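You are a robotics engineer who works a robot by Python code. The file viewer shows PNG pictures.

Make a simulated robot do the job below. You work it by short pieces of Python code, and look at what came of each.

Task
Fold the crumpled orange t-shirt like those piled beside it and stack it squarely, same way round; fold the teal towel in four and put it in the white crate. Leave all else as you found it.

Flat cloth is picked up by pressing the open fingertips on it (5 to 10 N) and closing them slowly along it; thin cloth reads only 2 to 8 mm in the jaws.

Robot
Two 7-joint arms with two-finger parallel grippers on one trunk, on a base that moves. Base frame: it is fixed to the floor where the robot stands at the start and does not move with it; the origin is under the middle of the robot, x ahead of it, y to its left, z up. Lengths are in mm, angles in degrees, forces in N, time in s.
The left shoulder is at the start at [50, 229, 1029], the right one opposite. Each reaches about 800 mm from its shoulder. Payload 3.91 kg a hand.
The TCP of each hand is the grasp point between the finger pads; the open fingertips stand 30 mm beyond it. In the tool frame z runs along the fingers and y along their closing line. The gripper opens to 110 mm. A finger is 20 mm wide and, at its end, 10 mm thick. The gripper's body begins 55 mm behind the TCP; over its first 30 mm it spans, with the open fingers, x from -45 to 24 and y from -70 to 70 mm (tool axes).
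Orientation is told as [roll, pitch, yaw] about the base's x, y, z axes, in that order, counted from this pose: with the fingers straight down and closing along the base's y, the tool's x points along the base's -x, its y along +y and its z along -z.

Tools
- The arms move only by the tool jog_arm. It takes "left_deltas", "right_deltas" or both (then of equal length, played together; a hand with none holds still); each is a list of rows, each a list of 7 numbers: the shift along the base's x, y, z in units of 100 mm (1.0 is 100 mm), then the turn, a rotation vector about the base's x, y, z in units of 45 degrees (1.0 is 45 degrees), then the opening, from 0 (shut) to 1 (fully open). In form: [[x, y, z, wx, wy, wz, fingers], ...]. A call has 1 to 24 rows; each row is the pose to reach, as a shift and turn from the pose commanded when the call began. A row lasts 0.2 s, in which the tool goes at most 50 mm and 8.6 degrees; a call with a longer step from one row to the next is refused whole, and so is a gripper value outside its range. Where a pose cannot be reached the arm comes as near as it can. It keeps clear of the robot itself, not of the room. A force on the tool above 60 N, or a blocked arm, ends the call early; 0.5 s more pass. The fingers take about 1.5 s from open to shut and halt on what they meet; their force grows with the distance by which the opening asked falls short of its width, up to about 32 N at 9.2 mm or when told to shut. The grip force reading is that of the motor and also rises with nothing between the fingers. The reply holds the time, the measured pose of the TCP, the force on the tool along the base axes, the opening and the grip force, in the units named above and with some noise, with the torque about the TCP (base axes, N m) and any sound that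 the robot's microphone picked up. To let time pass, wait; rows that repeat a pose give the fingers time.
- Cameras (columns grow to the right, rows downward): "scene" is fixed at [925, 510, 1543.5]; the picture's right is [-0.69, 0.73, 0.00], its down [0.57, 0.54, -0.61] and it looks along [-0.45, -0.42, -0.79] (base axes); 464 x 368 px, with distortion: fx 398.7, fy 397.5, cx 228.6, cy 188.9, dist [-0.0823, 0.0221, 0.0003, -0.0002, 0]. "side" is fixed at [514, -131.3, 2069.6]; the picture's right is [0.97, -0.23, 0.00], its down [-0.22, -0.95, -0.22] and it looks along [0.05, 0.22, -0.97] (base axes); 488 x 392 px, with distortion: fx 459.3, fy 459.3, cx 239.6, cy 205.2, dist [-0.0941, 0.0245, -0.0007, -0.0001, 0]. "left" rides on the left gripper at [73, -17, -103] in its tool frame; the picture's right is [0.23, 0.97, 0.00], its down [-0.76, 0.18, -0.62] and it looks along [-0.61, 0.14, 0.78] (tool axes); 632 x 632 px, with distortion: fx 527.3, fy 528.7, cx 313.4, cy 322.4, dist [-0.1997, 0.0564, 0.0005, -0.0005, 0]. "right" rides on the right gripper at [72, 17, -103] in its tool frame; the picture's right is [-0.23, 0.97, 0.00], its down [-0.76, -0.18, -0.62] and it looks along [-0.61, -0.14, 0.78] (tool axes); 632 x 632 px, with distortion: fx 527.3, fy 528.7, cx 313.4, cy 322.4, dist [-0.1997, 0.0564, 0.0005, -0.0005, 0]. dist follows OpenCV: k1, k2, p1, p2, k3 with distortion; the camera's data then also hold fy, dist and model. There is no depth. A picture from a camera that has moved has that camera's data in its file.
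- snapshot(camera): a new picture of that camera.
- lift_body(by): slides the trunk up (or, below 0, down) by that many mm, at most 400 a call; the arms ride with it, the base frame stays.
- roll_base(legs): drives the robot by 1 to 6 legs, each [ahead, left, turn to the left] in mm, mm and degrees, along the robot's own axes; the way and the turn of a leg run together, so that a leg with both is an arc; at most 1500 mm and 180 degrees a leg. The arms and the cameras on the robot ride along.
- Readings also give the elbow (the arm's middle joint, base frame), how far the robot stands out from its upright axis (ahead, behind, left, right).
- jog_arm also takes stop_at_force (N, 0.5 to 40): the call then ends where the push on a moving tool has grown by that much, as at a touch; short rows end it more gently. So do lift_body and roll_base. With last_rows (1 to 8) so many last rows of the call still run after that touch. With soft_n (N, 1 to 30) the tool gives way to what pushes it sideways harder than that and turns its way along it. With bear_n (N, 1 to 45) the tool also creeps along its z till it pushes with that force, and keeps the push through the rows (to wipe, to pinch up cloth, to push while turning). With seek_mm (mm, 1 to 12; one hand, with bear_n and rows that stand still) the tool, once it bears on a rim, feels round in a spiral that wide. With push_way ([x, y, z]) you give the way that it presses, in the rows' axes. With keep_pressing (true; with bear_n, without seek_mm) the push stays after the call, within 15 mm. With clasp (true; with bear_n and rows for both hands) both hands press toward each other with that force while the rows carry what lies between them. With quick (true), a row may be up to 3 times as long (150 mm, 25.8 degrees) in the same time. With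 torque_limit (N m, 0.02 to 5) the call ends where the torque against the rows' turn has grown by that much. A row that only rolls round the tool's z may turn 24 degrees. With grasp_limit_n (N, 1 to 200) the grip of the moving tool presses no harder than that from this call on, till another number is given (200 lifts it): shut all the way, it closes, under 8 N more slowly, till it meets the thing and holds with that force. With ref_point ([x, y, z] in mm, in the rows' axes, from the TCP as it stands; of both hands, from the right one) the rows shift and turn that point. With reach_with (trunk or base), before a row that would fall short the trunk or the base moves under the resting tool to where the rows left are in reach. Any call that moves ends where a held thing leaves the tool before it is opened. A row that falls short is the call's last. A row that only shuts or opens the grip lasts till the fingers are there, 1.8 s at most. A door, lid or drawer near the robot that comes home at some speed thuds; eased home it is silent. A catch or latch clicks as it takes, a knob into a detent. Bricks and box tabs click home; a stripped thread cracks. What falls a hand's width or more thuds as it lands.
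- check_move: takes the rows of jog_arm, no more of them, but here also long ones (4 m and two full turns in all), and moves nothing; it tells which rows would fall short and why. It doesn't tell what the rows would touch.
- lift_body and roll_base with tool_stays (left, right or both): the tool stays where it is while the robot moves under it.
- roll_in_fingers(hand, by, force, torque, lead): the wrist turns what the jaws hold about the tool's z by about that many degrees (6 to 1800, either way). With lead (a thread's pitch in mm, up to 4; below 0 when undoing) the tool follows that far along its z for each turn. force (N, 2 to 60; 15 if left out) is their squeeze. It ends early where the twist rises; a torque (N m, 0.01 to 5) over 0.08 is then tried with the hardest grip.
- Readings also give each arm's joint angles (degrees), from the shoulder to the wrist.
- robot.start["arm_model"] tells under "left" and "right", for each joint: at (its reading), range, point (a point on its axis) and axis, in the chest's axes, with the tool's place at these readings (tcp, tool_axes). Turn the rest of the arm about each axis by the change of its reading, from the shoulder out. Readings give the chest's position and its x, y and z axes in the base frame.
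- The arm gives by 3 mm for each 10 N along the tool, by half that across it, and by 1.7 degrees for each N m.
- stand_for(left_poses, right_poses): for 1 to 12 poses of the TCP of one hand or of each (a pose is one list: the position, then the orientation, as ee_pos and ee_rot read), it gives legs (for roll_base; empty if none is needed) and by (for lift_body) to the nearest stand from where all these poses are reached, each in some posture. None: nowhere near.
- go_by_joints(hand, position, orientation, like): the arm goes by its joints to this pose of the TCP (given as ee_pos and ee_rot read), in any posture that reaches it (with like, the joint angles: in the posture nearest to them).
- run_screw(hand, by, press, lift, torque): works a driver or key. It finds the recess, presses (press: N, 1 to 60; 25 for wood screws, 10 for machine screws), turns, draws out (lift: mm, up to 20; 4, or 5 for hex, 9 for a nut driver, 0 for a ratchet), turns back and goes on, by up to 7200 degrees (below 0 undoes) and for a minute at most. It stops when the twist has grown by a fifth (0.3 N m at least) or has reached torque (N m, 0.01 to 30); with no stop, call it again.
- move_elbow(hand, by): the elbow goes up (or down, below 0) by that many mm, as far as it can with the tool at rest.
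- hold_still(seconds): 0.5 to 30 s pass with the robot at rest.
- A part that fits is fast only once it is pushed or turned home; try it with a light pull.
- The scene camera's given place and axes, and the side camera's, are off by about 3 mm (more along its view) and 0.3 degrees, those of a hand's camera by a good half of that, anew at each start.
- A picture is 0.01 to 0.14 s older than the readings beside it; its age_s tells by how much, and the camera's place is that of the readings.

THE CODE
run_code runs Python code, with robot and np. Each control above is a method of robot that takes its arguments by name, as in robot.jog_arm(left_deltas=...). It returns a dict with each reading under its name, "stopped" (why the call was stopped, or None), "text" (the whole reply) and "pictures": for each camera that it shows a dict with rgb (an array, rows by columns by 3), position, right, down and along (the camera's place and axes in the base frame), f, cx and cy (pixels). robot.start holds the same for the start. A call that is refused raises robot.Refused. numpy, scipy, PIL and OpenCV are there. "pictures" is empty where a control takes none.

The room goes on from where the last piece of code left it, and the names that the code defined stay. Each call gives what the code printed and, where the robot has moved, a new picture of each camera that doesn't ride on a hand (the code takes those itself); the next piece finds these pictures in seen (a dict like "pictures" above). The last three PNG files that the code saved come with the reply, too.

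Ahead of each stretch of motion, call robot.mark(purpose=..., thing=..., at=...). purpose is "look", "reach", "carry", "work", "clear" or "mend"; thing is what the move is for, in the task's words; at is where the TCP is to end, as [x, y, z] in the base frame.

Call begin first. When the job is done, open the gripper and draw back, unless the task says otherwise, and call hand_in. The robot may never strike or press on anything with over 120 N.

Request:
begin()

```text
The code runs in /workdir/runs/start0.
clock: 0.0
left_ee_pos: [437.3, 394.4, 1036.6]
left_ee_rot: [0.1, -0.1, 0.3]
left_force: [0.0, 0.0, 0.0]
left_moment: [0.0, 0.0, 0.0]
left_width: 109.8
left_grasp_force: 0.0
left_joint angles: [143.9, 59.8, -128.0, 88.5, 114.1, -101.4, 22.7]
left_elbow: [160.2, 489.1, 1159.2]
right_ee_pos: [417.3, -34.5, 1032.0]
right_ee_rot: [-0.1, 0.0, -0.4]
right_force: [0.0, 0.0, 0.0]
right_moment: [0.0, 0.0, 0.0]
right_width: 109.8
right_grasp_force: 0.0
right_joint angles: [119.7, 19.0, -92.6, 90.3, -61.8, 97.0, -107.2]
right_elbow: [311.2, -310.9, 1177.1]
trunk travel left (down, up): [-249.0, 254.0]
robot x, y, heading: [0.3, -0.7, 0.1]
stands out: [480.0, 300.0, 560.0, 370.0]
chest position: [0.0, -0.0, 1029.3]
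chest axes: [[1.0, 0.0, 0.0], [0.0, 1.0, 0.0], [0.0, 0.0, 1.0]]
at 0 s; pictures: scene, side
```

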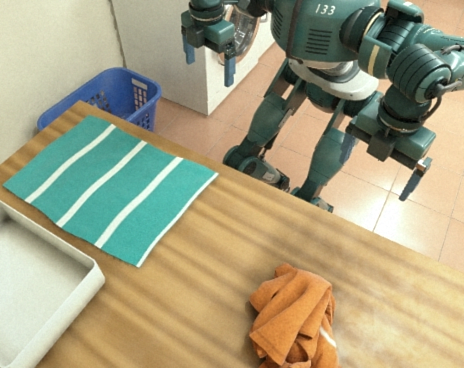

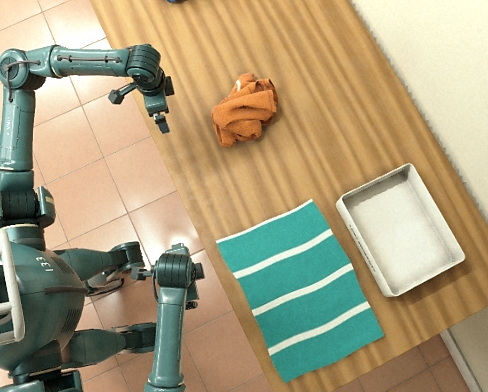

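```python
import numpy as np, cv2
from PIL import Image
print(robot.start.keys())
for k,v in robot.start.items():
    if k not in('pictures','text'): print(k, v)
for c,p in robot.start['pictures'].items(): print(c,{k:v for k,v in p.items() if k!='rgb'})
def snap(c,name=None,s=1):
    r=robot.snapshot(camera=c); p=r['pictures'][c]
    im=p['rgb']
    if s!=1: im=cv2.resize(im,None,fx=s,fy=s,interpolation=cv2.INTER_CUBIC)
    Image.fromarray(im).save(name or c+'.png'); return p
pl=snap('left');pr=snap('right');ps=snap('side',s=2.5)
for p in (pl,pr):print({k:v for k,v in p.items() if k!='rgb'})
```

```text
dict_keys(['stopped', 'text', 'clock', 'left_ee_pos', 'left_ee_rot', 'left_force', 'left_moment', 'left_width', 'left_grasp_force', 'left_joint angles', 'left_elbow', 'right_ee_pos', 'right_ee_rot', 'right_force', 'right_moment', 'right_width', 'right_grasp_force', 'right_joint angles', 'right_elbow', 'trunk travel left (down, up)', 'robot x, y, heading', 'stands out', 'chest position', 'chest axes', 'pictures', 'arm_model'])
stopped None
clock 0.0
left_ee_pos [437.3, 394.4, 1036.6]
left_ee_rot [0.1, -0.1, 0.3]
left_force [0.0, 0.0, 0.0]
left_moment [0.0, 0.0, 0.0]
left_width 109.8
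left_grasp_force 0.0
left_joint angles [143.9, 59.8, -128.0, 88.5, 114.1, -101.4, 22.7]
left_elbow [160.2, 489.1, 1159.2]
right_ee_pos [417.3, -34.5, 1032.0]
right_ee_rot [-0.1, 0.0, -0.4]
right_force [0.0, 0.0, 0.0]
right_moment [0.0, 0.0, 0.0]
right_width 109.8
right_grasp_force 0.0
right_joint angles [119.7, 19.0, -92.6, 90.3, -61.8, 97.0, -107.2]
right_elbow [311.2, -310.9, 1177.1]
trunk travel left (down, up) [-249.0, 254.0]
robot x, y, heading [0.3, -0.7, 0.1]
stands out [480.0, 300.0, 560.0, 370.0]
chest position [0.0, -0.0, 1029.3]
chest axes [[1.0, 0.0, 0.0], [0.0, 1.0, 0.0], [0.0, 0.0, 1.0]]
arm_model {'left': {'at': [143.91, 59.81, -127.98, 88.53, 114.11, -101.41, 22.72], 'range': [[-66.0, 170.0], [-23.0, 147.0], [-147.0, 147.0], [2.0, 144.0], [-164.0, 164.0], [-115.0, 115.0], [-172.0, 172.0]], 'point': [[50.0, 164.6, 0.0], [50.0, 229.0, 0.0], [77.5, 309.4, 37.8], [159.8, 489.0, 129.8], [252.2, 470.6, 156.8], [437.0, 394.3, 197.3], [437.1, 394.3, 142.3]], 'axis': [[0.0, -1.0, 0.0], [-0.8081, 0.0, 0.589], [-0.2962, -0.8643, -0.4064], [0.3237, 0.3095, -0.8941], [-0.9059, 0.3741, -0.1984], [-0.3814, -0.9244, -0.0012], [-0.0011, -0.0009, 1.0]], 'slides': [False, False, False, False, False, False, False], 'tcp': [437.2, 394.4, 7.3], 'tool_axes': [[-1.0, -0.0052, -0.0011], [-0.0052, 1.0, 0.0009], [0.0011, 0.0009, -1.0]]}, 'right': {'at': [119.68, 19.03, -92.59, 90.33, -61.84, 97.0, -107.23], 'range': [[-66.0, 170.0], [-23.0, 147.0], [-147.0, 147.0], [2.0, 144.0], [-164.0, 164.0], [-115.0, 115.0], [-172.0, 172.0]], 'point': [[50.0, -164.6, 0.0], [50.0, -229.0, 0.0], [126.4, -259.3, 43.5], [310.7, -311.2, 147.6], [356.0, -226.8, 168.4], [417.4, -33.8, 192.8], [417.4, -33.9, 137.8]], 'axis': [[0.0, -1.0, 0.0], [0.4952, 0.0, -0.8688], [0.8213, -0.3261, 0.4681], [-0.4819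, 0.0428, 0.8752], [0.3007, 0.9462, 0.1194], [-0.953, 0.3029, -0.0003], [-0.0005, -0.0025, -1.0]], 'slides': [False, False, False, False, False, False, False], 'tcp': [417.3, -34.2, 2.8], 'tool_axes': [[-1.0, 0.007, 0.0005], [0.007, 1.0, -0.0025], [-0.0005, -0.0025, -1.0]]}}
scene {'position': array([ 925. ,  510. , 1543.5]), 'right': array([-0.6885,  0.7253,  0.    ]), 'down': array([ 0.5723,  0.5433, -0.6143]), 'along': array([-0.4455, -0.4229, -0.7891]), 'f': 398.7, 'cx': 228.6, 'cy': 188.9, 'fy': 397.5, 'dist': array([-0.0823,  0.0221,  0.0003, -0.0002,  0.    ]), 'model': 'radial', 'age_s': 0.024}
right {'position': array([ 345.4,  -16.9, 1135.7]), 'right': array([ 0.2347,  0.972 , -0.0033]), 'down': array([ 0.7598, -0.1814,  0.6243]), 'along': array([ 0.6063, -0.149 , -0.7812]), 'f': 527.3, 'cx': 313.4, 'cy': 322.4, 'fy': 528.7, 'dist': array([-0.1997,  0.0564,  0.0005, -0.0005,  0.    ]), 'model': 'radial', 'age_s': 0.028}
left {'position': array([ 366.5,  377.5, 1140.3]), 'right': array([-2.314e-01,  9.728e-01, -2.000e-04]), 'down': array([0.7595, 0.1808, 0.6249]), 'along': array([ 0.6079,  0.1445, -0.7808]), 'f': 527.3, 'cx': 313.4, 'cy': 322.4, 'fy': 528.7, 'dist': array([-0.1997,  0.0564,  0.0005, -0.0005,  0.    ]), 'model': 'radial', 'age_s': 0.023}
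side {'position': array([ 514. , -131.3, 2069.6]), 'right': array([ 0.9738, -0.2276,  0.    ]), 'down': array([-0.2218, -0.9489, -0.2243]), 'along': array([ 0.051 ,  0.2184, -0.9745]), 'f': 459.3, 'cx': 239.6, 'cy': 205.2, 'fy': 459.3, 'dist': array([-0.0941,  0.0245, -0.0007, -0.0001,  0.    ]), 'model': 'radial', 'age_s': 0.026}
{'position': array([ 366.5,  377.5, 1140.3]), 'right': array([-2.314e-01,  9.728e-01, -2.000e-04]), 'down': array([0.7595, 0.1808, 0.6249]), 'along': array([ 0.6079,  0.1445, -0.7808]), 'f': 527.3, 'cx': 313.4, 'cy': 322.4, 'fy': 528.7, 'dist': array([-0.1997,  0.0564,  0.0005, -0.0005,  0.    ]), 'model': 'radial', 'age_s': 0.023}
{'position': array([ 345.4,  -16.9, 1135.7]), 'right': array([ 0.2347,  0.972 , -0.0033]), 'down': array([ 0.7598, -0.1814,  0.6243]), 'along': array([ 0.6063, -0.149 , -0.7812]), 'f': 527.3, 'cx': 313.4, 'cy': 322.4, 'fy': 528.7, 'dist': array([-0.1997,  0.0564,  0.0005, -0.0005,  0.    ]), 'model': 'radial', 'age_s': 0.028}
at 0 s; pictures: left.png, right.png, side.png
```

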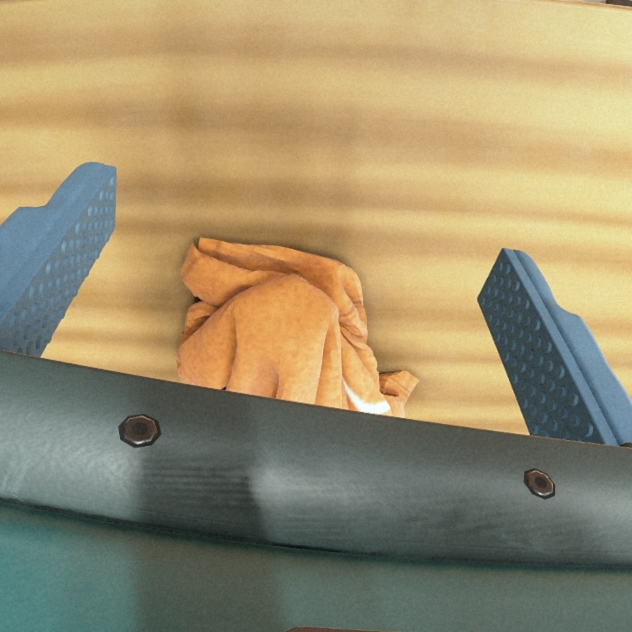

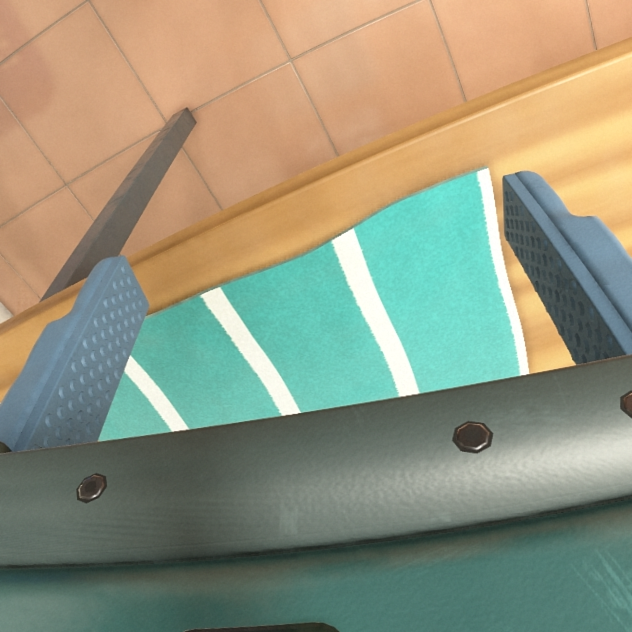

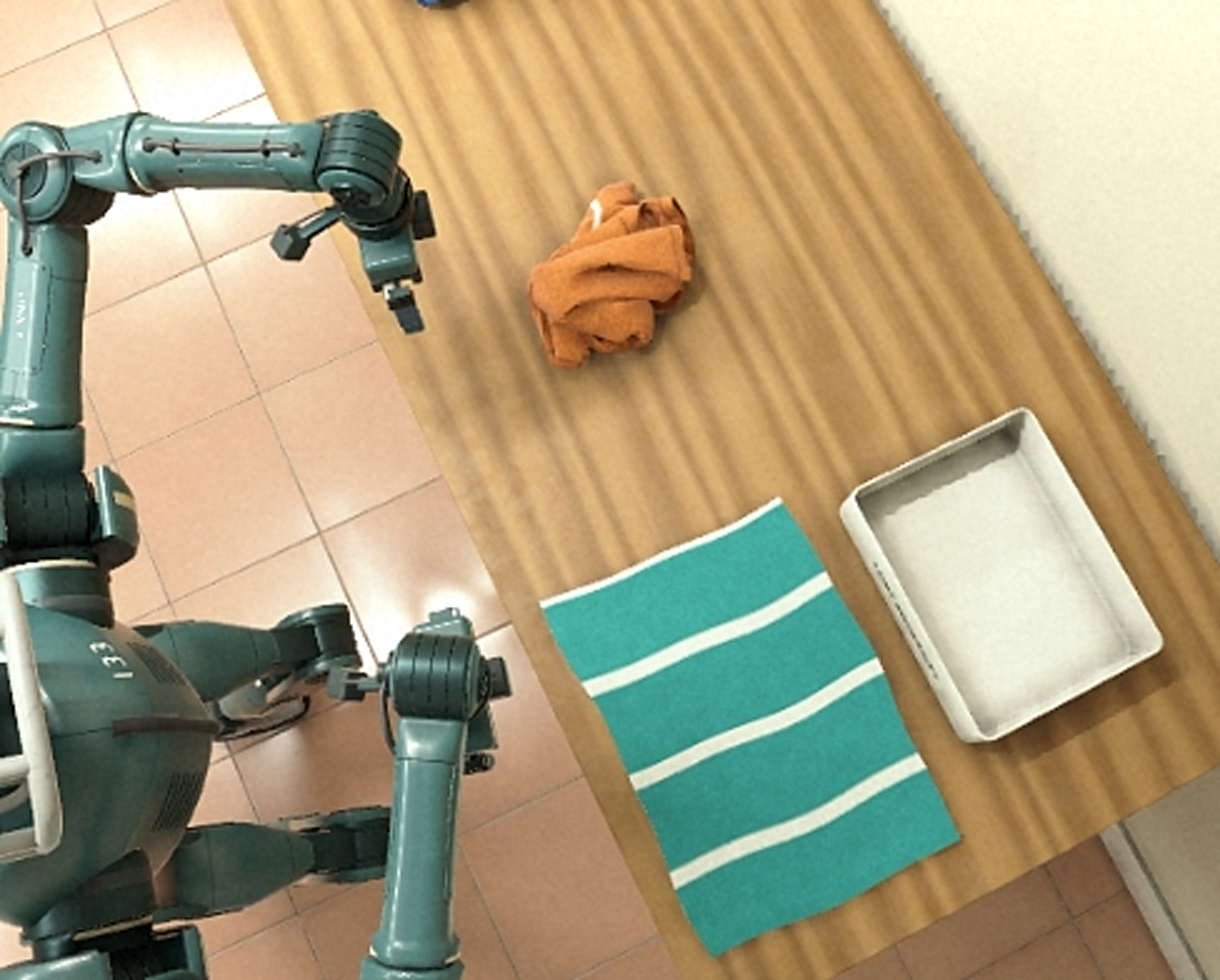

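```python
def K(p): return np.array([[p['f'],0,p['cx']],[0,p.get('fy',p['f']),p['cy']],[0,0,1.]])
def ray(p,uv):
    uv=np.array(uv,float).reshape(-1,1,2)
    n=cv2.undistortPointsIter(uv,K(p),np.array(p['dist']),None,None,(3,100,1e-9)).reshape(-1,2)
    d=n[:,:1]*p['right']+n[:,1:]*p['down']+p['along']
    return d/np.linalg.norm(d,axis=1,keepdims=True)
def onz(p,uv,z):
    d=ray(p,uv); t=(z-p['position'][2])/d[:,2]
    return p['position']+d*t[:,None]
def proj(p,P):
    P=np.array(P,float).reshape(-1,3)-p['position']
    c=np.stack([P@p['right'],P@p['down'],P@p['along']],1)
    x=c[:,0]/c[:,2];y=c[:,1]/c[:,2];r2=x*x+y*y
    k1,k2,p1,p2,k3=p['dist']
    f=1+k1*r2+k2*r2*r2+k3*r2**3
    xd=x*f+2*p1*x*y+p2*(r2+2*x*x); yd=y*f+p1*(r2+2*y*y)+2*p2*x*y
    uv=np.stack([xd*p['f']+p['cx'],yd*p.get('fy',p['f'])+p['cy']],1)
    uv[(c[:,2]<=1)|(r2>1.6)]=-1e4
    return uv
def tri(*obs):
    A=np.zeros((3,3));b=np.zeros(3);R=[]
    for p,uv in obs:
        d=ray(p,uv)[0];M=np.eye(3)-np.outer(d,d);A+=M;b+=M@p['position'];R.append((M,p['position']))
    X=np.linalg.solve(A,b)
    return X.round(1),[round(float(np.linalg.norm(M@(X-o))),1) for M,o in R]
def avg(c,n=6):
    ps=[robot.snapshot(camera=c)['pictures'][c] for i in range(n)]
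    p=dict(ps[-1]);p['rgb']=np.mean([q['rgb'] for q in ps],0).astype(np.uint8);return p
def save(p,name,s=1,box=None):
    im=p['rgb'] if isinstance(p,dict) else p
    if box: im=im[box[1]:box[3],box[0]:box[2]]
    if s!=1: im=cv2.resize(im,None,fx=s,fy=s,interpolation=cv2.INTER_CUBIC)
    Image.fromarray(im).save(name)
sc=avg('scene',3);sd=avg('side',3)
print(robot.snapshot(camera='side')['clock'] if 'clock' in robot.snapshot(camera='side') else '')
sd0=sd;sc0=sc
print(tri((sc,(218,173)),(sd,(216.3,241))))
print(tri((sc,(138.5,266.5)),(sd,(311.6,199.2))))
print(tri((sc,(2,185)),(sd,(384,335))))
print(tri((sc,(88,115)),(sd,(286,382))))
print(tri((pr,(488,168)),(sd,(216.3,241)),(sc,(218,173))))
save(sc,'scene.png',2.5)
```

```text
(array([494.2,  66.2, 812. ]), [0.2, 0.2])
(array([782.6, 121.7, 809.1]), [0.1, 0.1])
(array([ 877.1, -286. ,  810.7]), [1.3, 1.3])
(array([ 590.8, -340. ,  813.2]), [1.0, 1.0])
(array([495.1,  65.3, 812.9]), [2.5, 1.4, 1.3])
at 0 s; pictures: scene.png
```

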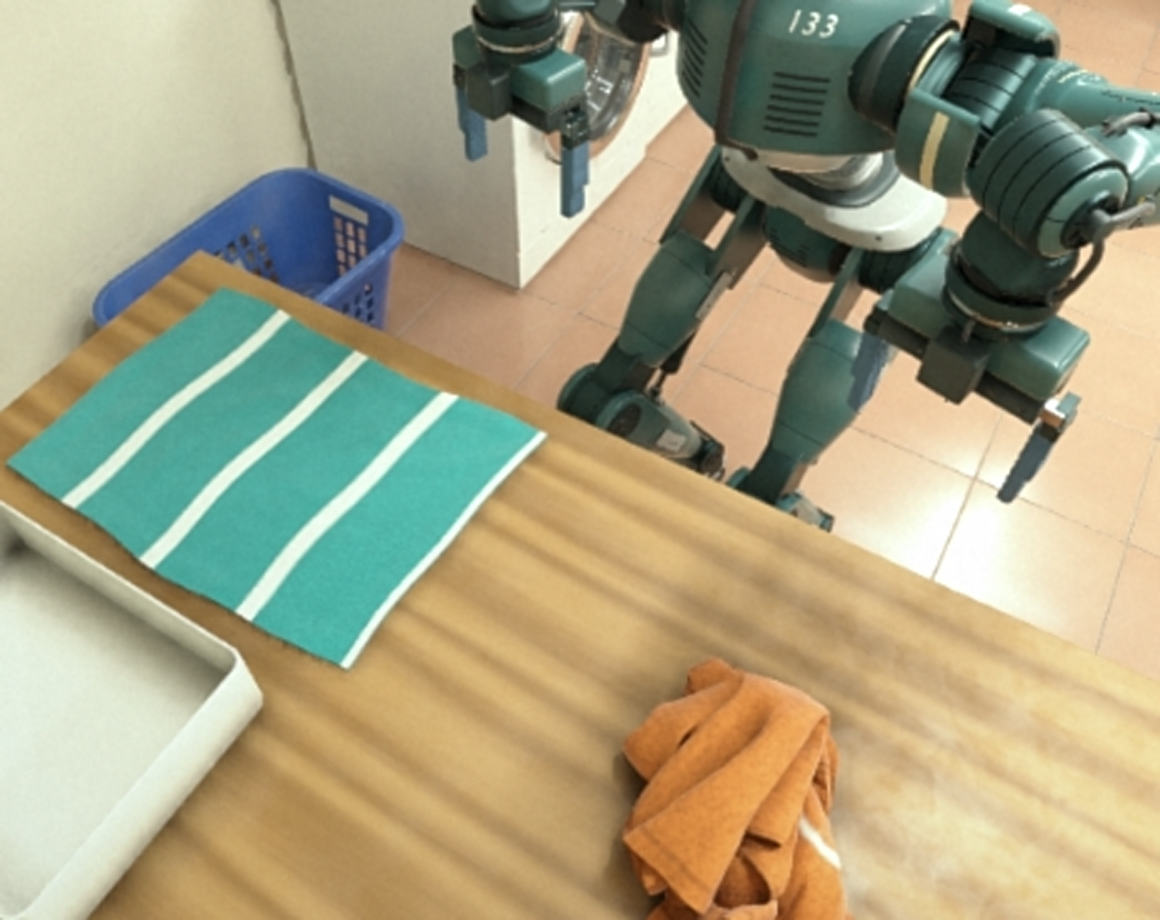

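```python
ZT=810
e=onz(sd,np.array([(222,0),(380,340),(500,590),(678,978)])/2.5,ZT);print(e)
e2=onz(sc,np.array([(197,251),(560,408),(930,580),(1159,680)])/2.5,ZT);print(e2)
E=np.vstack([e,e2])[:,:2]; a=np.polyfit(E[:,1],E[:,0],1);print(a,np.degrees(np.arctan(-a[0])))
print('far',onz(sd,np.array([(875,0),(1219,560)])/2.5,ZT), 'end',onz(sd,np.array([(1219,768),(820,978)])/2.5,ZT))
print('pile',onz(sd,np.array([(420,3),(440,8),(468,0)])/2.5,ZT))
print('crate',tri((sc,(239/2.5,650/2.5)),(sd,(858/2.5,488/2.5))))
```

```text
[[ 259.87605261  924.91060948  810.        ]
 [ 377.23379412  412.0576171   810.        ]
 [ 452.96232737   90.60289916  810.        ]
 [ 546.80955215 -353.57313764  810.        ]]
[[ 572.72427179 -417.91662466  810.        ]
 [ 460.47772212   53.46386484  810.        ]
 [ 382.63212347  424.86681731  810.        ]
 [ 335.31448702  617.63449523  810.        ]]
[-2.26878923e-01  4.73191595e+02] 12.782809149723347
far [[1080.234399    729.82740834  810.        ]
 [1259.05582239  -64.77889692  810.        ]] end [[1180.60988062 -286.35227695  810.        ]
 [ 691.64635111 -388.86674422  810.        ]]
pile [[509.12682831 856.23495369 810.        ]
 [532.69486444 842.59140946 810.        ]
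 [569.95011114 845.9283118  810.        ]]
crate (array([847.6,  97.2, 892.7]), [2.2, 2.2])
at 0 s; pictures: none, as the robot has not moved
```

```python
TH=np.radians(12.8)
U=np.array([np.cos(TH),np.sin(TH),0]);V=np.array([-np.sin(TH),np.cos(TH),0]);Z=np.array([0,0,1.])
RT=np.stack([U,V,Z],1)
def B(t): return np.array(t,float)@RT.T   # table->base
def T(b): return np.array(b,float)@RT     # base->table
def ortho(p,u0=400,u1=1250,v0=-600,v1=1100,z=None,s=0.7,grid=100,name=None):
    z=ZT if z is None else z
    H=int((u1-u0)*s);W=int((v1-v0)*s)
    uu,vv=np.meshgrid(u1-np.arange(H)/s,v1-np.arange(W)/s,indexing='ij')
    P=B(np.stack([uu.ravel(),vv.ravel(),np.full(uu.size,z)],1))
    q=proj(p,P).astype(np.float32).reshape(H,W,2)
    im=cv2.remap(p['rgb'],q[...,0],q[...,1],cv2.INTER_CUBIC)
    if grid:
        ov=im.copy()
        for u in range(int(np.ceil(u0/grid))*grid,int(u1)+1,grid):
            y=int(round((u1-u)*s));cv2.line(ov,(0,y),(W,y),(0,0,255),1)
        for v in range(int(np.ceil(v0/grid))*grid,int(v1)+1,grid):
            x=int(round((v1-v)*s));cv2.line(ov,(x,0),(x,H),(0,0,255),1)
        im=cv2.addWeighted(im,.75,ov,.25,0)
        for u in range(int(np.ceil(u0/grid))*grid,int(u1)+1,grid):
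            cv2.putText(im,str(u),(2,int((u1-u)*s)-2),0,.42,(0,0,255),1,cv2.LINE_AA)
        for v in range(int(np.ceil(v0/grid))*grid,int(v1)+1,grid):
            cv2.putText(im,str(v),(int((v1-v)*s)+2,12),0,.42,(0,0,255),1,cv2.LINE_AA)
    if name: Image.fromarray(im).save(name)
    return im
ortho(sd,name='o.png')
print('feet',onz(sd,np.array([(358,640),(385,835)])/2.5,80))
print('chest',onz(sd,np.array([(215,725)])/2.5,1030))
print('leg',T(onz(pr,[(190,112)],0)))
print(robot.stand_for(left_poses=[list(B([700,450,840]))+[0,0,12.8]],right_poses=[list(B([700,150,840]))+[0,0,12.8]]))
```

```text
feet [[ 157.34577176  188.94126464   80.        ]
 [ 139.52773397 -146.3134573    80.        ]]
chest [[ 185.98012968  -10.79092254 1030.        ]]
leg [[ 505.4609341  -480.61121143    0.        ]]
{'stopped': None, 'text': 'legs: [[225.0, 225.0, 0.0]]\nby: 0.0', 'legs': [[225.0, 225.0, 0.0]], 'by': 0.0, 'pictures': {}}
at 0 s; pictures: scene, side, o.png
```

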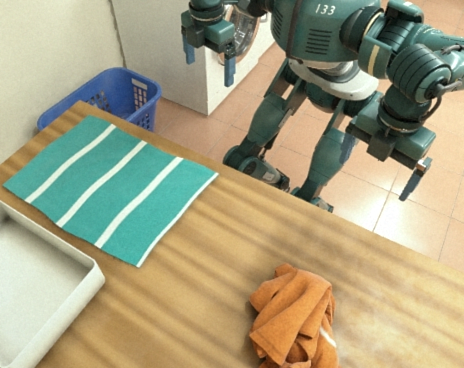

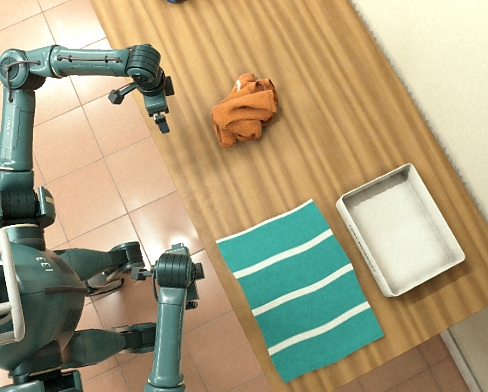

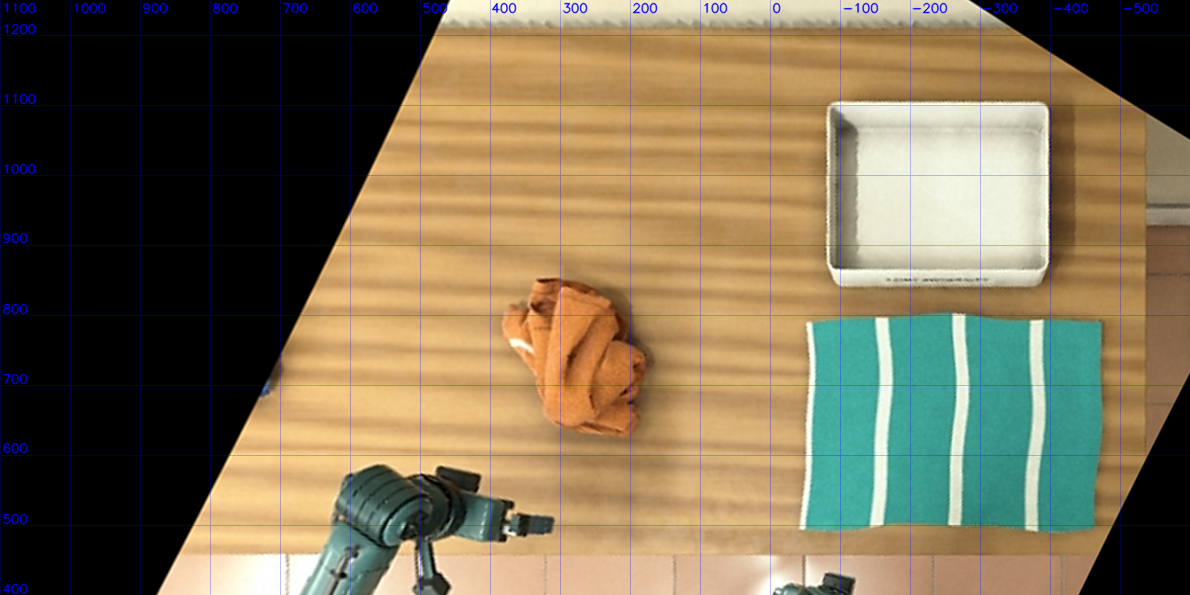

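```python
from scipy.spatial.transform import Rotation as Rot
def show(r):
    global S
    S=r
    print('t',r['clock'],'stopped',r['stopped'],'base',r['robot x, y, heading'],'chest z',r['chest position'][2])
    for h in('left','right'):
        print(' ',h,'T',T(r[h+'_ee_pos']).round(1),'rot',r[h+'_ee_rot'],'F',T(r[h+'_force']).round(1),'w',r[h+'_width'],'g',r[h+'_grasp_force'],'elb',T(r[h+'_elbow']).round(0),'q',np.round(r[h+'_joint angles']).astype(int).tolist())
robot.mark(purpose='reach',thing='orange t-shirt',at=list(B([652,714,1036])))
r=robot.roll_base(legs=[[178,343,12.7]]);show(r);print(r['text'])
pl=avg('left',3);save(pl,'left.png',1.5);pr=avg('right',3);save(pr,'right.png',1.5)
```

```text
t 3.8 stopped None base [134.2, 362.9, 13.0] chest z 1029.3
  left T [ 651.   719.6 1036.5] rot [0.0, -0.1, 13.4] F [-0.1 -0.2 -0.1] w 109.8 g 0.0 elb [ 373.  812. 1159.] q [144, 60, -128, 88, 114, -101, 23]
  right T [ 632.7  290.9 1031.7] rot [-0.2, 0.0, 12.7] F [-0.3 -0.2  0.2] w 109.8 g 0.1 elb [ 527.   14. 1177.] q [120, 19, -93, 90, -62, 97, -107]
clock: 3.8
left_ee_pos: [475.4, 845.9, 1036.5]
left_ee_rot: [0.0, -0.1, 13.4]
left_force: [-0.1, -0.2, -0.1]
left_moment: [0.02, -0.02, -0.01]
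left_width: 109.8
left_grasp_force: 0.0
left_joint angles: [143.9, 59.8, -128.0, 88.5, 114.1, -101.4, 22.7]
left_elbow: [184.0, 875.0, 1159.1]
right_ee_pos: [552.5, 423.8, 1031.7]
right_ee_rot: [-0.2, 0.0, 12.7]
right_force: [-0.2, -0.3, 0.2]
right_moment: [0.04, -0.02, -0.01]
right_width: 109.8
right_grasp_force: 0.1
right_joint angles: [119.7, 19.0, -92.6, 90.3, -61.8, 97.0, -107.2]
right_elbow: [510.9, 130.0, 1177.0]
trunk travel left (down, up): [-249.0, 254.0]
robot x, y, heading: [134.2, 362.9, 13.0]
stands out: [480.0, 300.0, 560.0, 370.0]
chest position: [138.5, 362.9, 1029.3]
chest axes: [[0.9742, 0.2258, -0.0001], [-0.2258, 0.9742, -0.0002], [0.0, 0.0002, 1.0]]
at 4 s; pictures: scene, side, left.png, right.png
```

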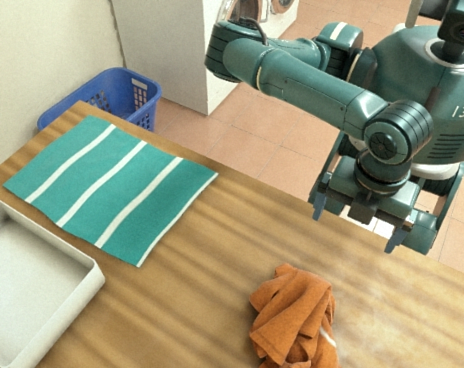

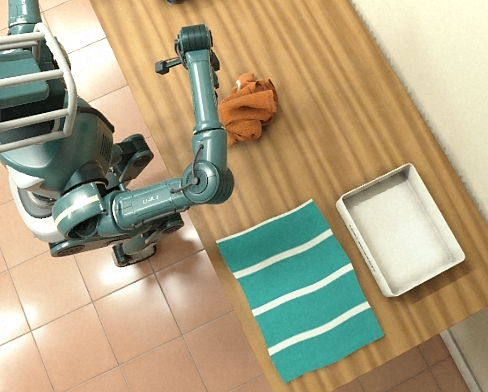

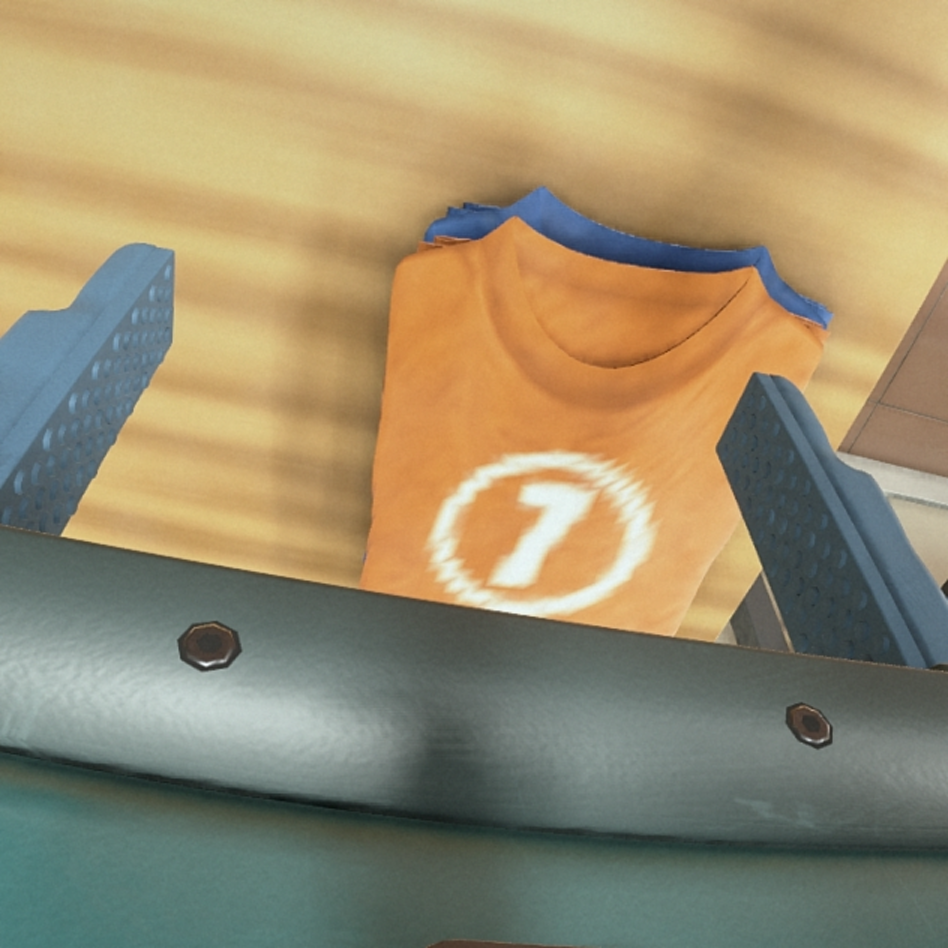

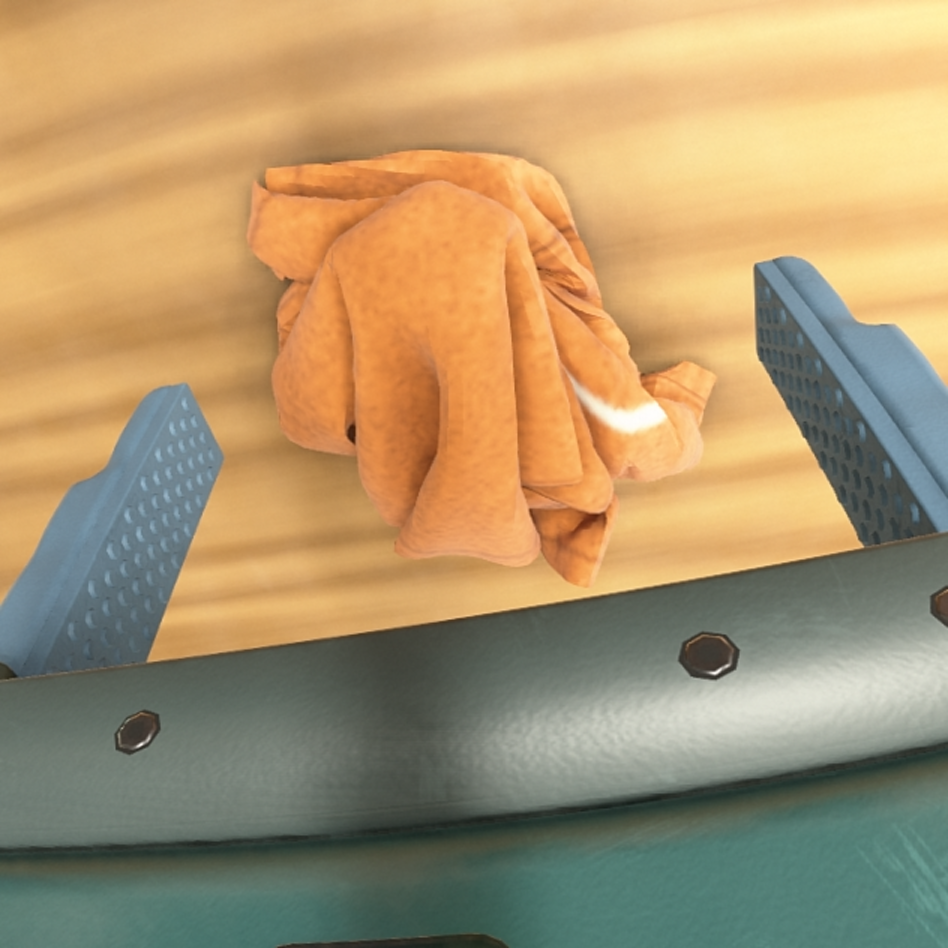

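```python
pile1=pl;heap1=pr
ortho(pl,550,1000,600,1050,z=840,s=2,grid=50,name='o1.png')
ortho(pr,550,950,100,500,z=840,s=2.2,grid=50,name='o2.png')
save(sd0,'o3.png',9,box=(195,60,295,160))
```

```text
at 4 s; pictures: o1.png, o2.png, o3.png
```

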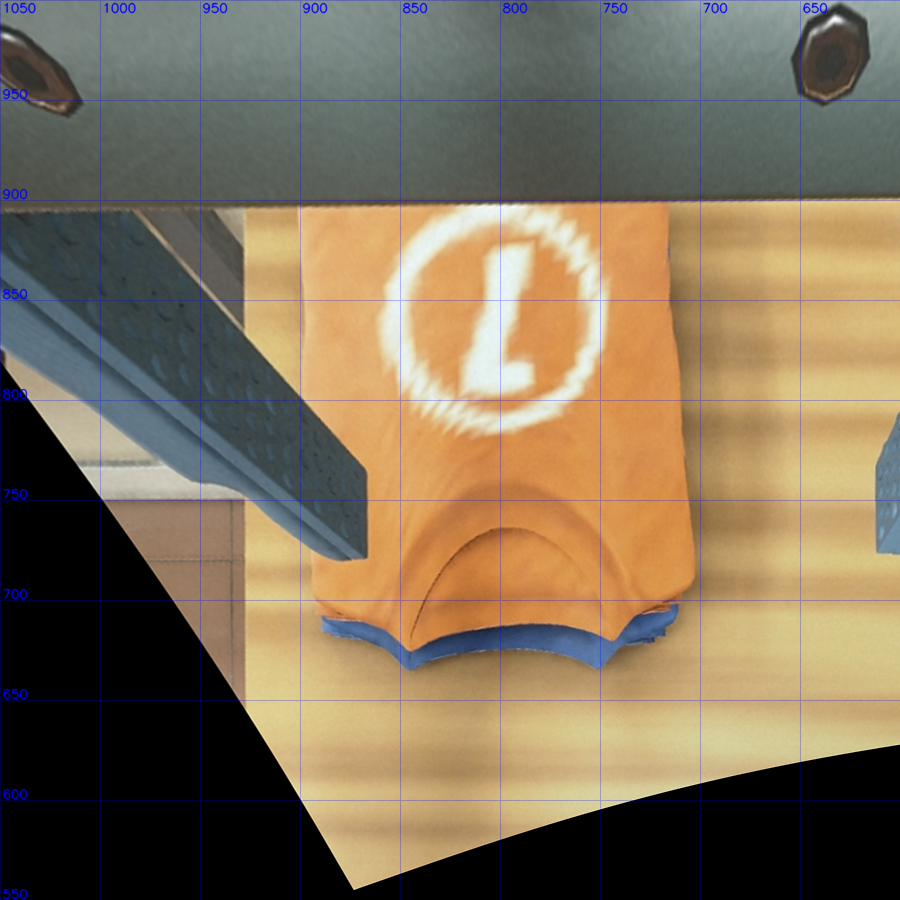

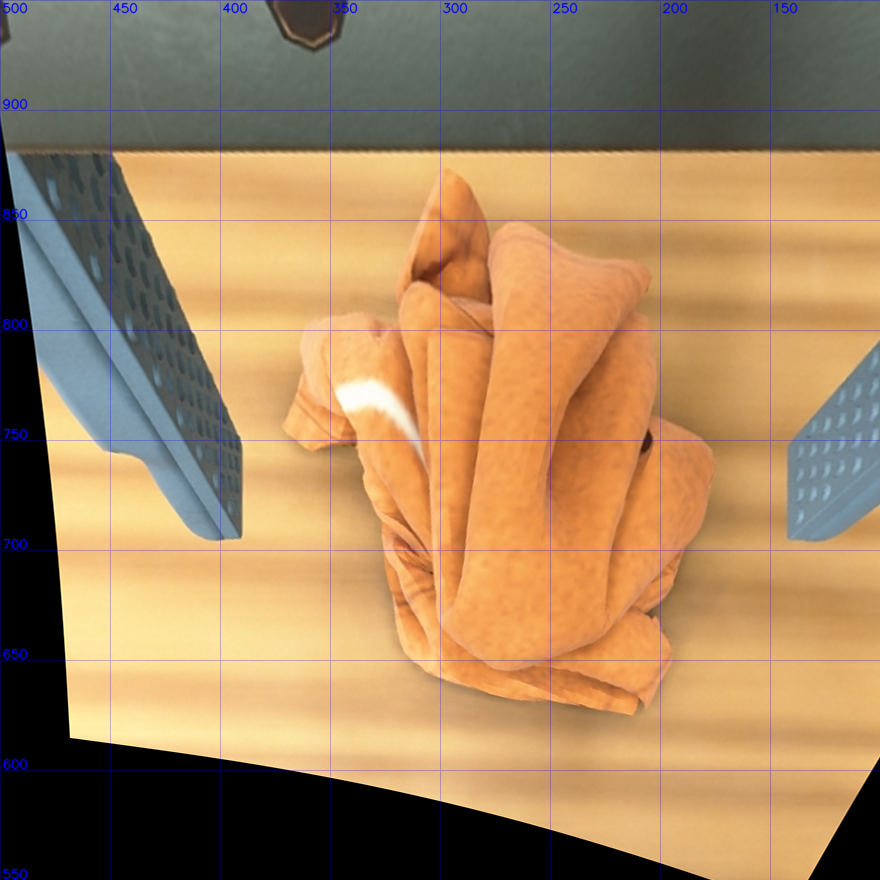

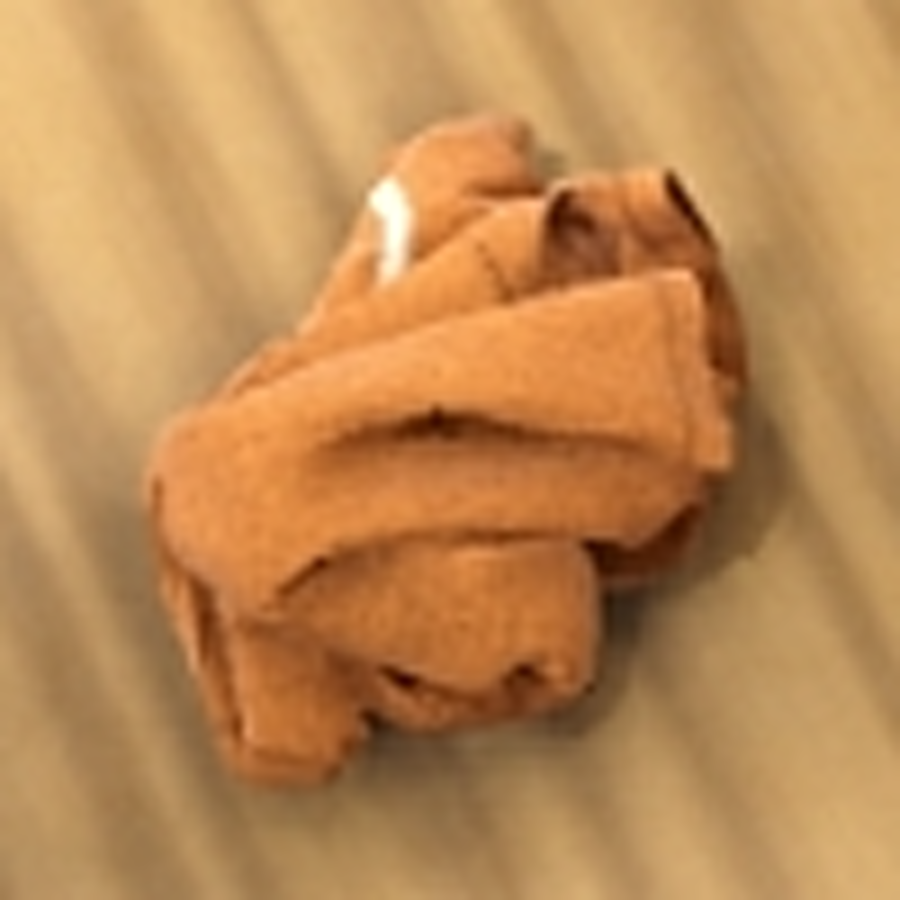

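```python
R0=np.diag([-1.,1,-1])
def Rm(ax,deg): return Rot.from_rotvec(np.radians(deg)*np.array({'x':[1,0,0],'y':[0,1,0],'z':[0,0,1.]}[ax])).as_matrix()
def ori(yaw=0,fwd=0,left=0):
    # table-frame tool axes: yaw about the fingers first, then lean so that the fingers point forward(+u)/left(+v)
    w=np.radians([left,-fwd,0.]); return Rot.from_rotvec(w).as_matrix()@Rm('z',yaw)@R0
def oriz(az=0,tilt=0,spin=0,roll=0):
    # fingers lean by tilt toward azimuth az; spin about fingers
    return Rm('z',az)@Rm('y',-tilt)@Rm('x',roll)@Rm('z',spin)@R0
def meas(h,r=None):
    r=r or S
    return T(r[h+'_ee_pos']), RT.T@Rot.from_euler('xyz',r[h+'_ee_rot'],degrees=True).as_matrix()@R0
def eul(Rt): return Rot.from_matrix(RT@Rt@R0.T).as_euler('xyz',degrees=True)
CMD={}
def sync(h=None):
    for k in ([h] if h else ['left','right']):
        p,R=meas(k); CMD[k]=[p,R,CMD[k][2] if k in CMD else 1.0]
sync()
def row(h,p,R,g,c=None):
    c=c or CMD[h]
    d=B(np.array(p)-c[0])/100; w=B(Rot.from_matrix(R@c[1].T).as_rotvec(degrees=True))/45
    return [float(x) for x in (*d,*w,min(1,max(0,g)))]
from scipy.interpolate import PchipInterpolator
def fill(h,wps):
    out=[list(CMD[h])]
    for w in wps:
        w=list(w)+[None]*(3-len(w)); q=out[-1]
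        out.append([q[0] if w[0] is None else np.array(w[0],float), q[1] if w[1] is None else w[1], q[2] if w[2] is None else w[2]])
    return out
def plan(paths,step=42,ang=7.5,ease=True,n=None):
    # paths: {hand:[(pos,R,grip),...]} with equal counts; smooth curve through the waypoints
    F={h:fill(h,w) for h,w in paths.items()}; m=len(next(iter(F.values())))
    seg=[]
    for i in range(m-1):
        c=1e-3
        for f in F.values():
            c=max(c,np.linalg.norm(f[i+1][0]-f[i][0])/step,np.degrees(Rot.from_matrix(f[i+1][1]@f[i][1].T).magnitude())/ang,abs(f[i+1][2]-f[i][2])*5)
        seg.append(c)
    s=np.concatenate([[0],np.cumsum(seg)])
    def ev(f,t):
        P=PchipInterpolator(s,np.array([x[0] for x in f]))(t)
        from scipy.spatial.transform import Slerp
        Rs=Slerp(s,Rot.from_matrix(np.array([x[1] for x in f])))(np.clip(t,0,s[-1])).as_matrix()
        G=np.interp(t,s,[x[2] for x in f]); return [[P[i],Rs[i],G[i]] for i in range(len(t))]
    tt=np.linspace(0,s[-1],400); D={h:ev(f,tt) for h,f in F.items()}
    dc=np.zeros(399)
    for d in D.values():
        P=np.array([x[0] for x in d]);Rr=Rot.from_matrix(np.array([x[1] for x in d]));G=np.array([x[2] for x in d])
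        dc=np.maximum.reduce([dc,np.linalg.norm(np.diff(P,axis=0),axis=1)/step,np.degrees((Rr[1:]*Rr[:-1].inv()).magnitude())/ang,np.abs(np.diff(G))*5])
    L=np.concatenate([[0],np.cumsum(dc+1e-9)])
    N=n or int(np.ceil(L[-1]+(1.0 if ease and L[-1]>1.5 else 0)-1e-6)); N=max(N,1)
    w=np.ones(N)
    if ease and N>2: w[0]=w[-1]=0.5
    t=np.interp(np.cumsum(w)/w.sum()*L[-1],L,tt)
    return {h:ev(f,t) for h,f in F.items()}
def check(PL):
    N=len(next(iter(PL.values()))); idx=np.unique(np.linspace(0,N-1,min(N,24)).round().astype(int))
    r=robot.check_move(**{h+'_deltas':[row(h,*P[i]) for i in idx] for h,P in PL.items()})
    print(N,'rows:',r['text']); return r
def play(PL,quiet=False,**kw):
    N=len(next(iter(PL.values()))); k=int(np.ceil(N/24)); cuts=np.linspace(0,N,k+1).round().astype(int)
    for a,b in zip(cuts[:-1],cuts[1:]):
        r=robot.jog_arm(**{h+'_deltas':[row(h,*x) for x in P[a:b]] for h,P in PL.items()},**kw)
        global S; S=r
        bad=False
        for h,P in PL.items():
            CMD[h]=[np.array(P[b-1][0]),P[b-1][1],P[b-1][2]]
            p,R=meas(h); err=np.linalg.norm(p-CMD[h][0]); ea=np.degrees(Rot.from_matrix(R@CMD[h][1].T).magnitude())
            if r['stopped'] or err>6 or ea>3 or 'bear_n' in kw:
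                if not('bear_n' in kw or 'stop_at_force' in kw): print('!!',h,'off',err.round(1),ea.round(1)); bad=True
                sync(h)
        if bad or r['stopped']: print([l for l in r['text'].split('\n') if not l.startswith(('left_','right_','trunk t','robot x','stands','chest','clock'))]); break
    if not quiet: show(r)
    return r
def go(left=None,right=None,step=42,ang=7.5,n=None,ease=True,dry=False,quiet=False,**kw):
    PL=plan({h:w for h,w in(('left',left),('right',right)) if w},step,ang,ease,n)
    return check(PL) if dry else play(PL,quiet,**kw)
def mark(p,thing,at): robot.mark(purpose=p,thing=thing,at=[float(x) for x in B(at).round(0)])
def enh(im,sig=12,k=2.0):
    f=im.astype(np.float32); b=cv2.GaussianBlur(f,(0,0),sig); return np.clip(b*0.85+(f-b)*k,0,255).astype(np.uint8)
sc=avg('scene',10);pr=avg('right',10);heap1=pr
save(enh(sc['rgb'],6,1.7),'o1.png',8,box=(235,255,350,368))
save(enh(pr['rgb']),'o2.png',3,box=(150,80,490,410))
```

```text
at 4 s; pictures: o1.png, o2.png
```

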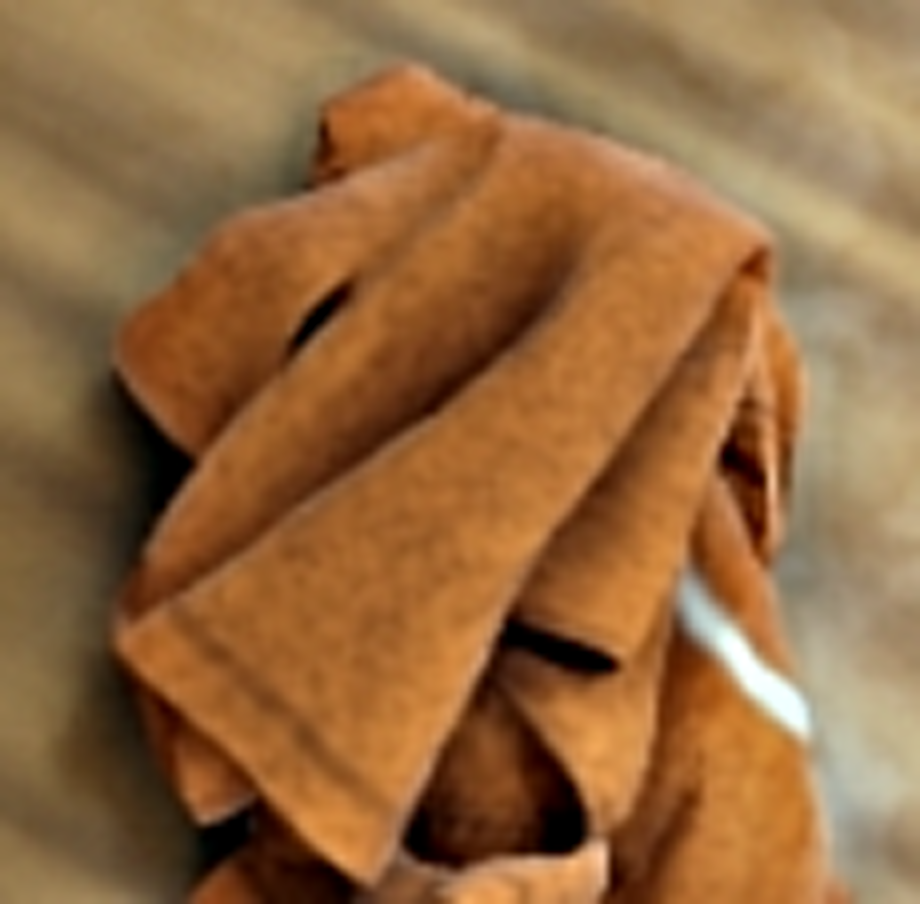

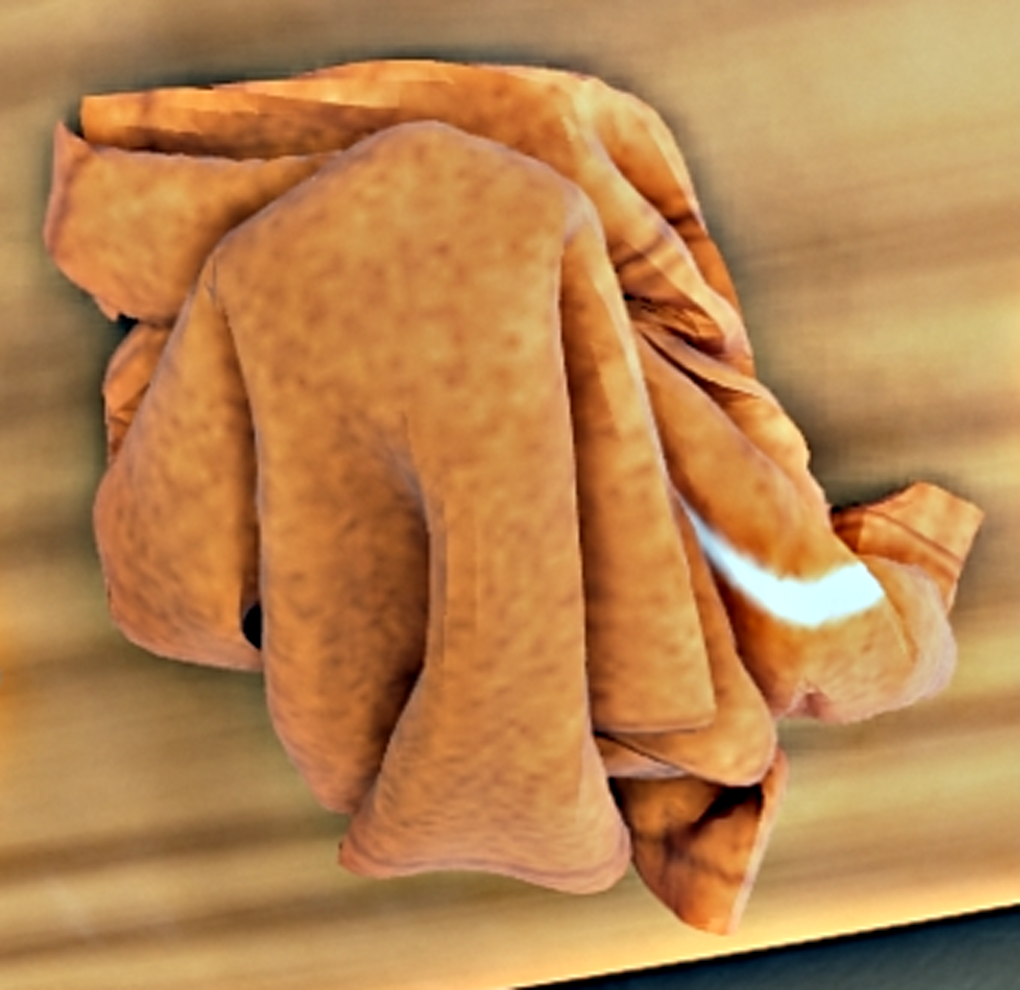

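```python
def camtool(h,p):
    P,R=meas(h); return dict(pos=R.T@(T(p['position'])-P),**{k:R.T@T(p[k]) for k in('right','down','along')})
CT={'left':camtool('left',pl),'right':camtool('right',pr)}
def vcam(h,P,R):
    c=CT[h];q=dict(pl if h=='left' else pr);q['position']=B(np.array(P)+R@c['pos'])
    for k in('right','down','along'): q[k]=B(R@c[k])
    return q
pc=B([[670,700,840],[670,900,840],[960,700,840],[960,900,840]])
for P in([700,680,1120],[690,660,1180],[700,720,1130]):
    print(P,proj(vcam('left',P,ori()),pc).round().tolist())
def c2(x,y,box,s): return (box[0]+(x+.5)/s-.5,box[1]+(y+.5)/s-.5)
bs=(235,255);br=(150,80);bd=(195,60)
for a,b,c in [((120,640),(342,860),(728,468)),((372,885),(610,890),(690,272)),((620,665),(712,720),(505,295))]:
    X,e=tri((sc,c2(*a,bs,8)),(pr,c2(*b,br,3)),(sd0,c2(*c,bd,9)));print(T(X).round(),e)
X,e=tri((sc,c2(765,240,bs,8)),(pr,c2(575,185,br,3)),(sd0,c2(165,430,bd,9)));print(T(X).round(),e)
X,e=tri((pr,c2(982,508,br,3)),(sd0,c2(395,160,bd,9)));print(T(X).round(),e)
print(T(onz(sd0,[(426/2.5,7/2.5)],815)))
```

```text
[700, 680, 1120] [[353.0, 22.0], [607.0, 102.0], [273.0, 343.0], [465.0, 376.0]]
[690, 660, 1180] [[370.0, 31.0], [589.0, 100.0], [293.0, 316.0], [466.0, 347.0]]
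[700, 720, 1130] [[295.0, 6.0], [557.0, 82.0], [233.0, 329.0], [427.0, 363.0]]
[808. 211. 856.] [1.2, 1.2, 1.6]
[828. 277. 860.] [4.9, 4.2, 2.3]
[769. 301. 870.] [6.5, 6.4, 10.4]
[654. 298. 862.] [2.2, 2.9, 3.7]
[769. 376. 817.] [1.3, 1.3]
[[689.79303988 709.31710134 815.        ]]
at 4 s; pictures: none, as the robot has not moved
```

```python
mark('look','pile of folded t-shirts',[700,680,1120])
go(left=[([700,680,1120],ori(),1)],right=[([725,275,985],ori(),0.85)])
pl=avg('left',5);pr=avg('right',5);pile2=pl;heap2=pr
save(pl,'o1.png',1.5);save(enh(pr['rgb'],15,1.6),'o2.png',1.6)
```

```text
t 5.1 stopped None base [134.2, 363.1, 13.0] chest z 1029.3
  left T [ 699.9  679.6 1120.7] rot [0.2, 0.0, 12.9] F [-0.2 -0.1  0. ] w 109.8 g 0.0 elb [ 425.  748. 1209.] q [141, 42, -124, 66, 121, -108, 18]
  right T [725.5 275.4 985.7] rot [0.1, 0.1, 12.7] F [-0.5 -0.1  0.1] w 93.9 g 0.1 elb [ 550.   34. 1139.] q [112, 15, -96, 73, -70, 96, -122]
at 5 s; pictures: scene, side, o1.png, o2.png
```

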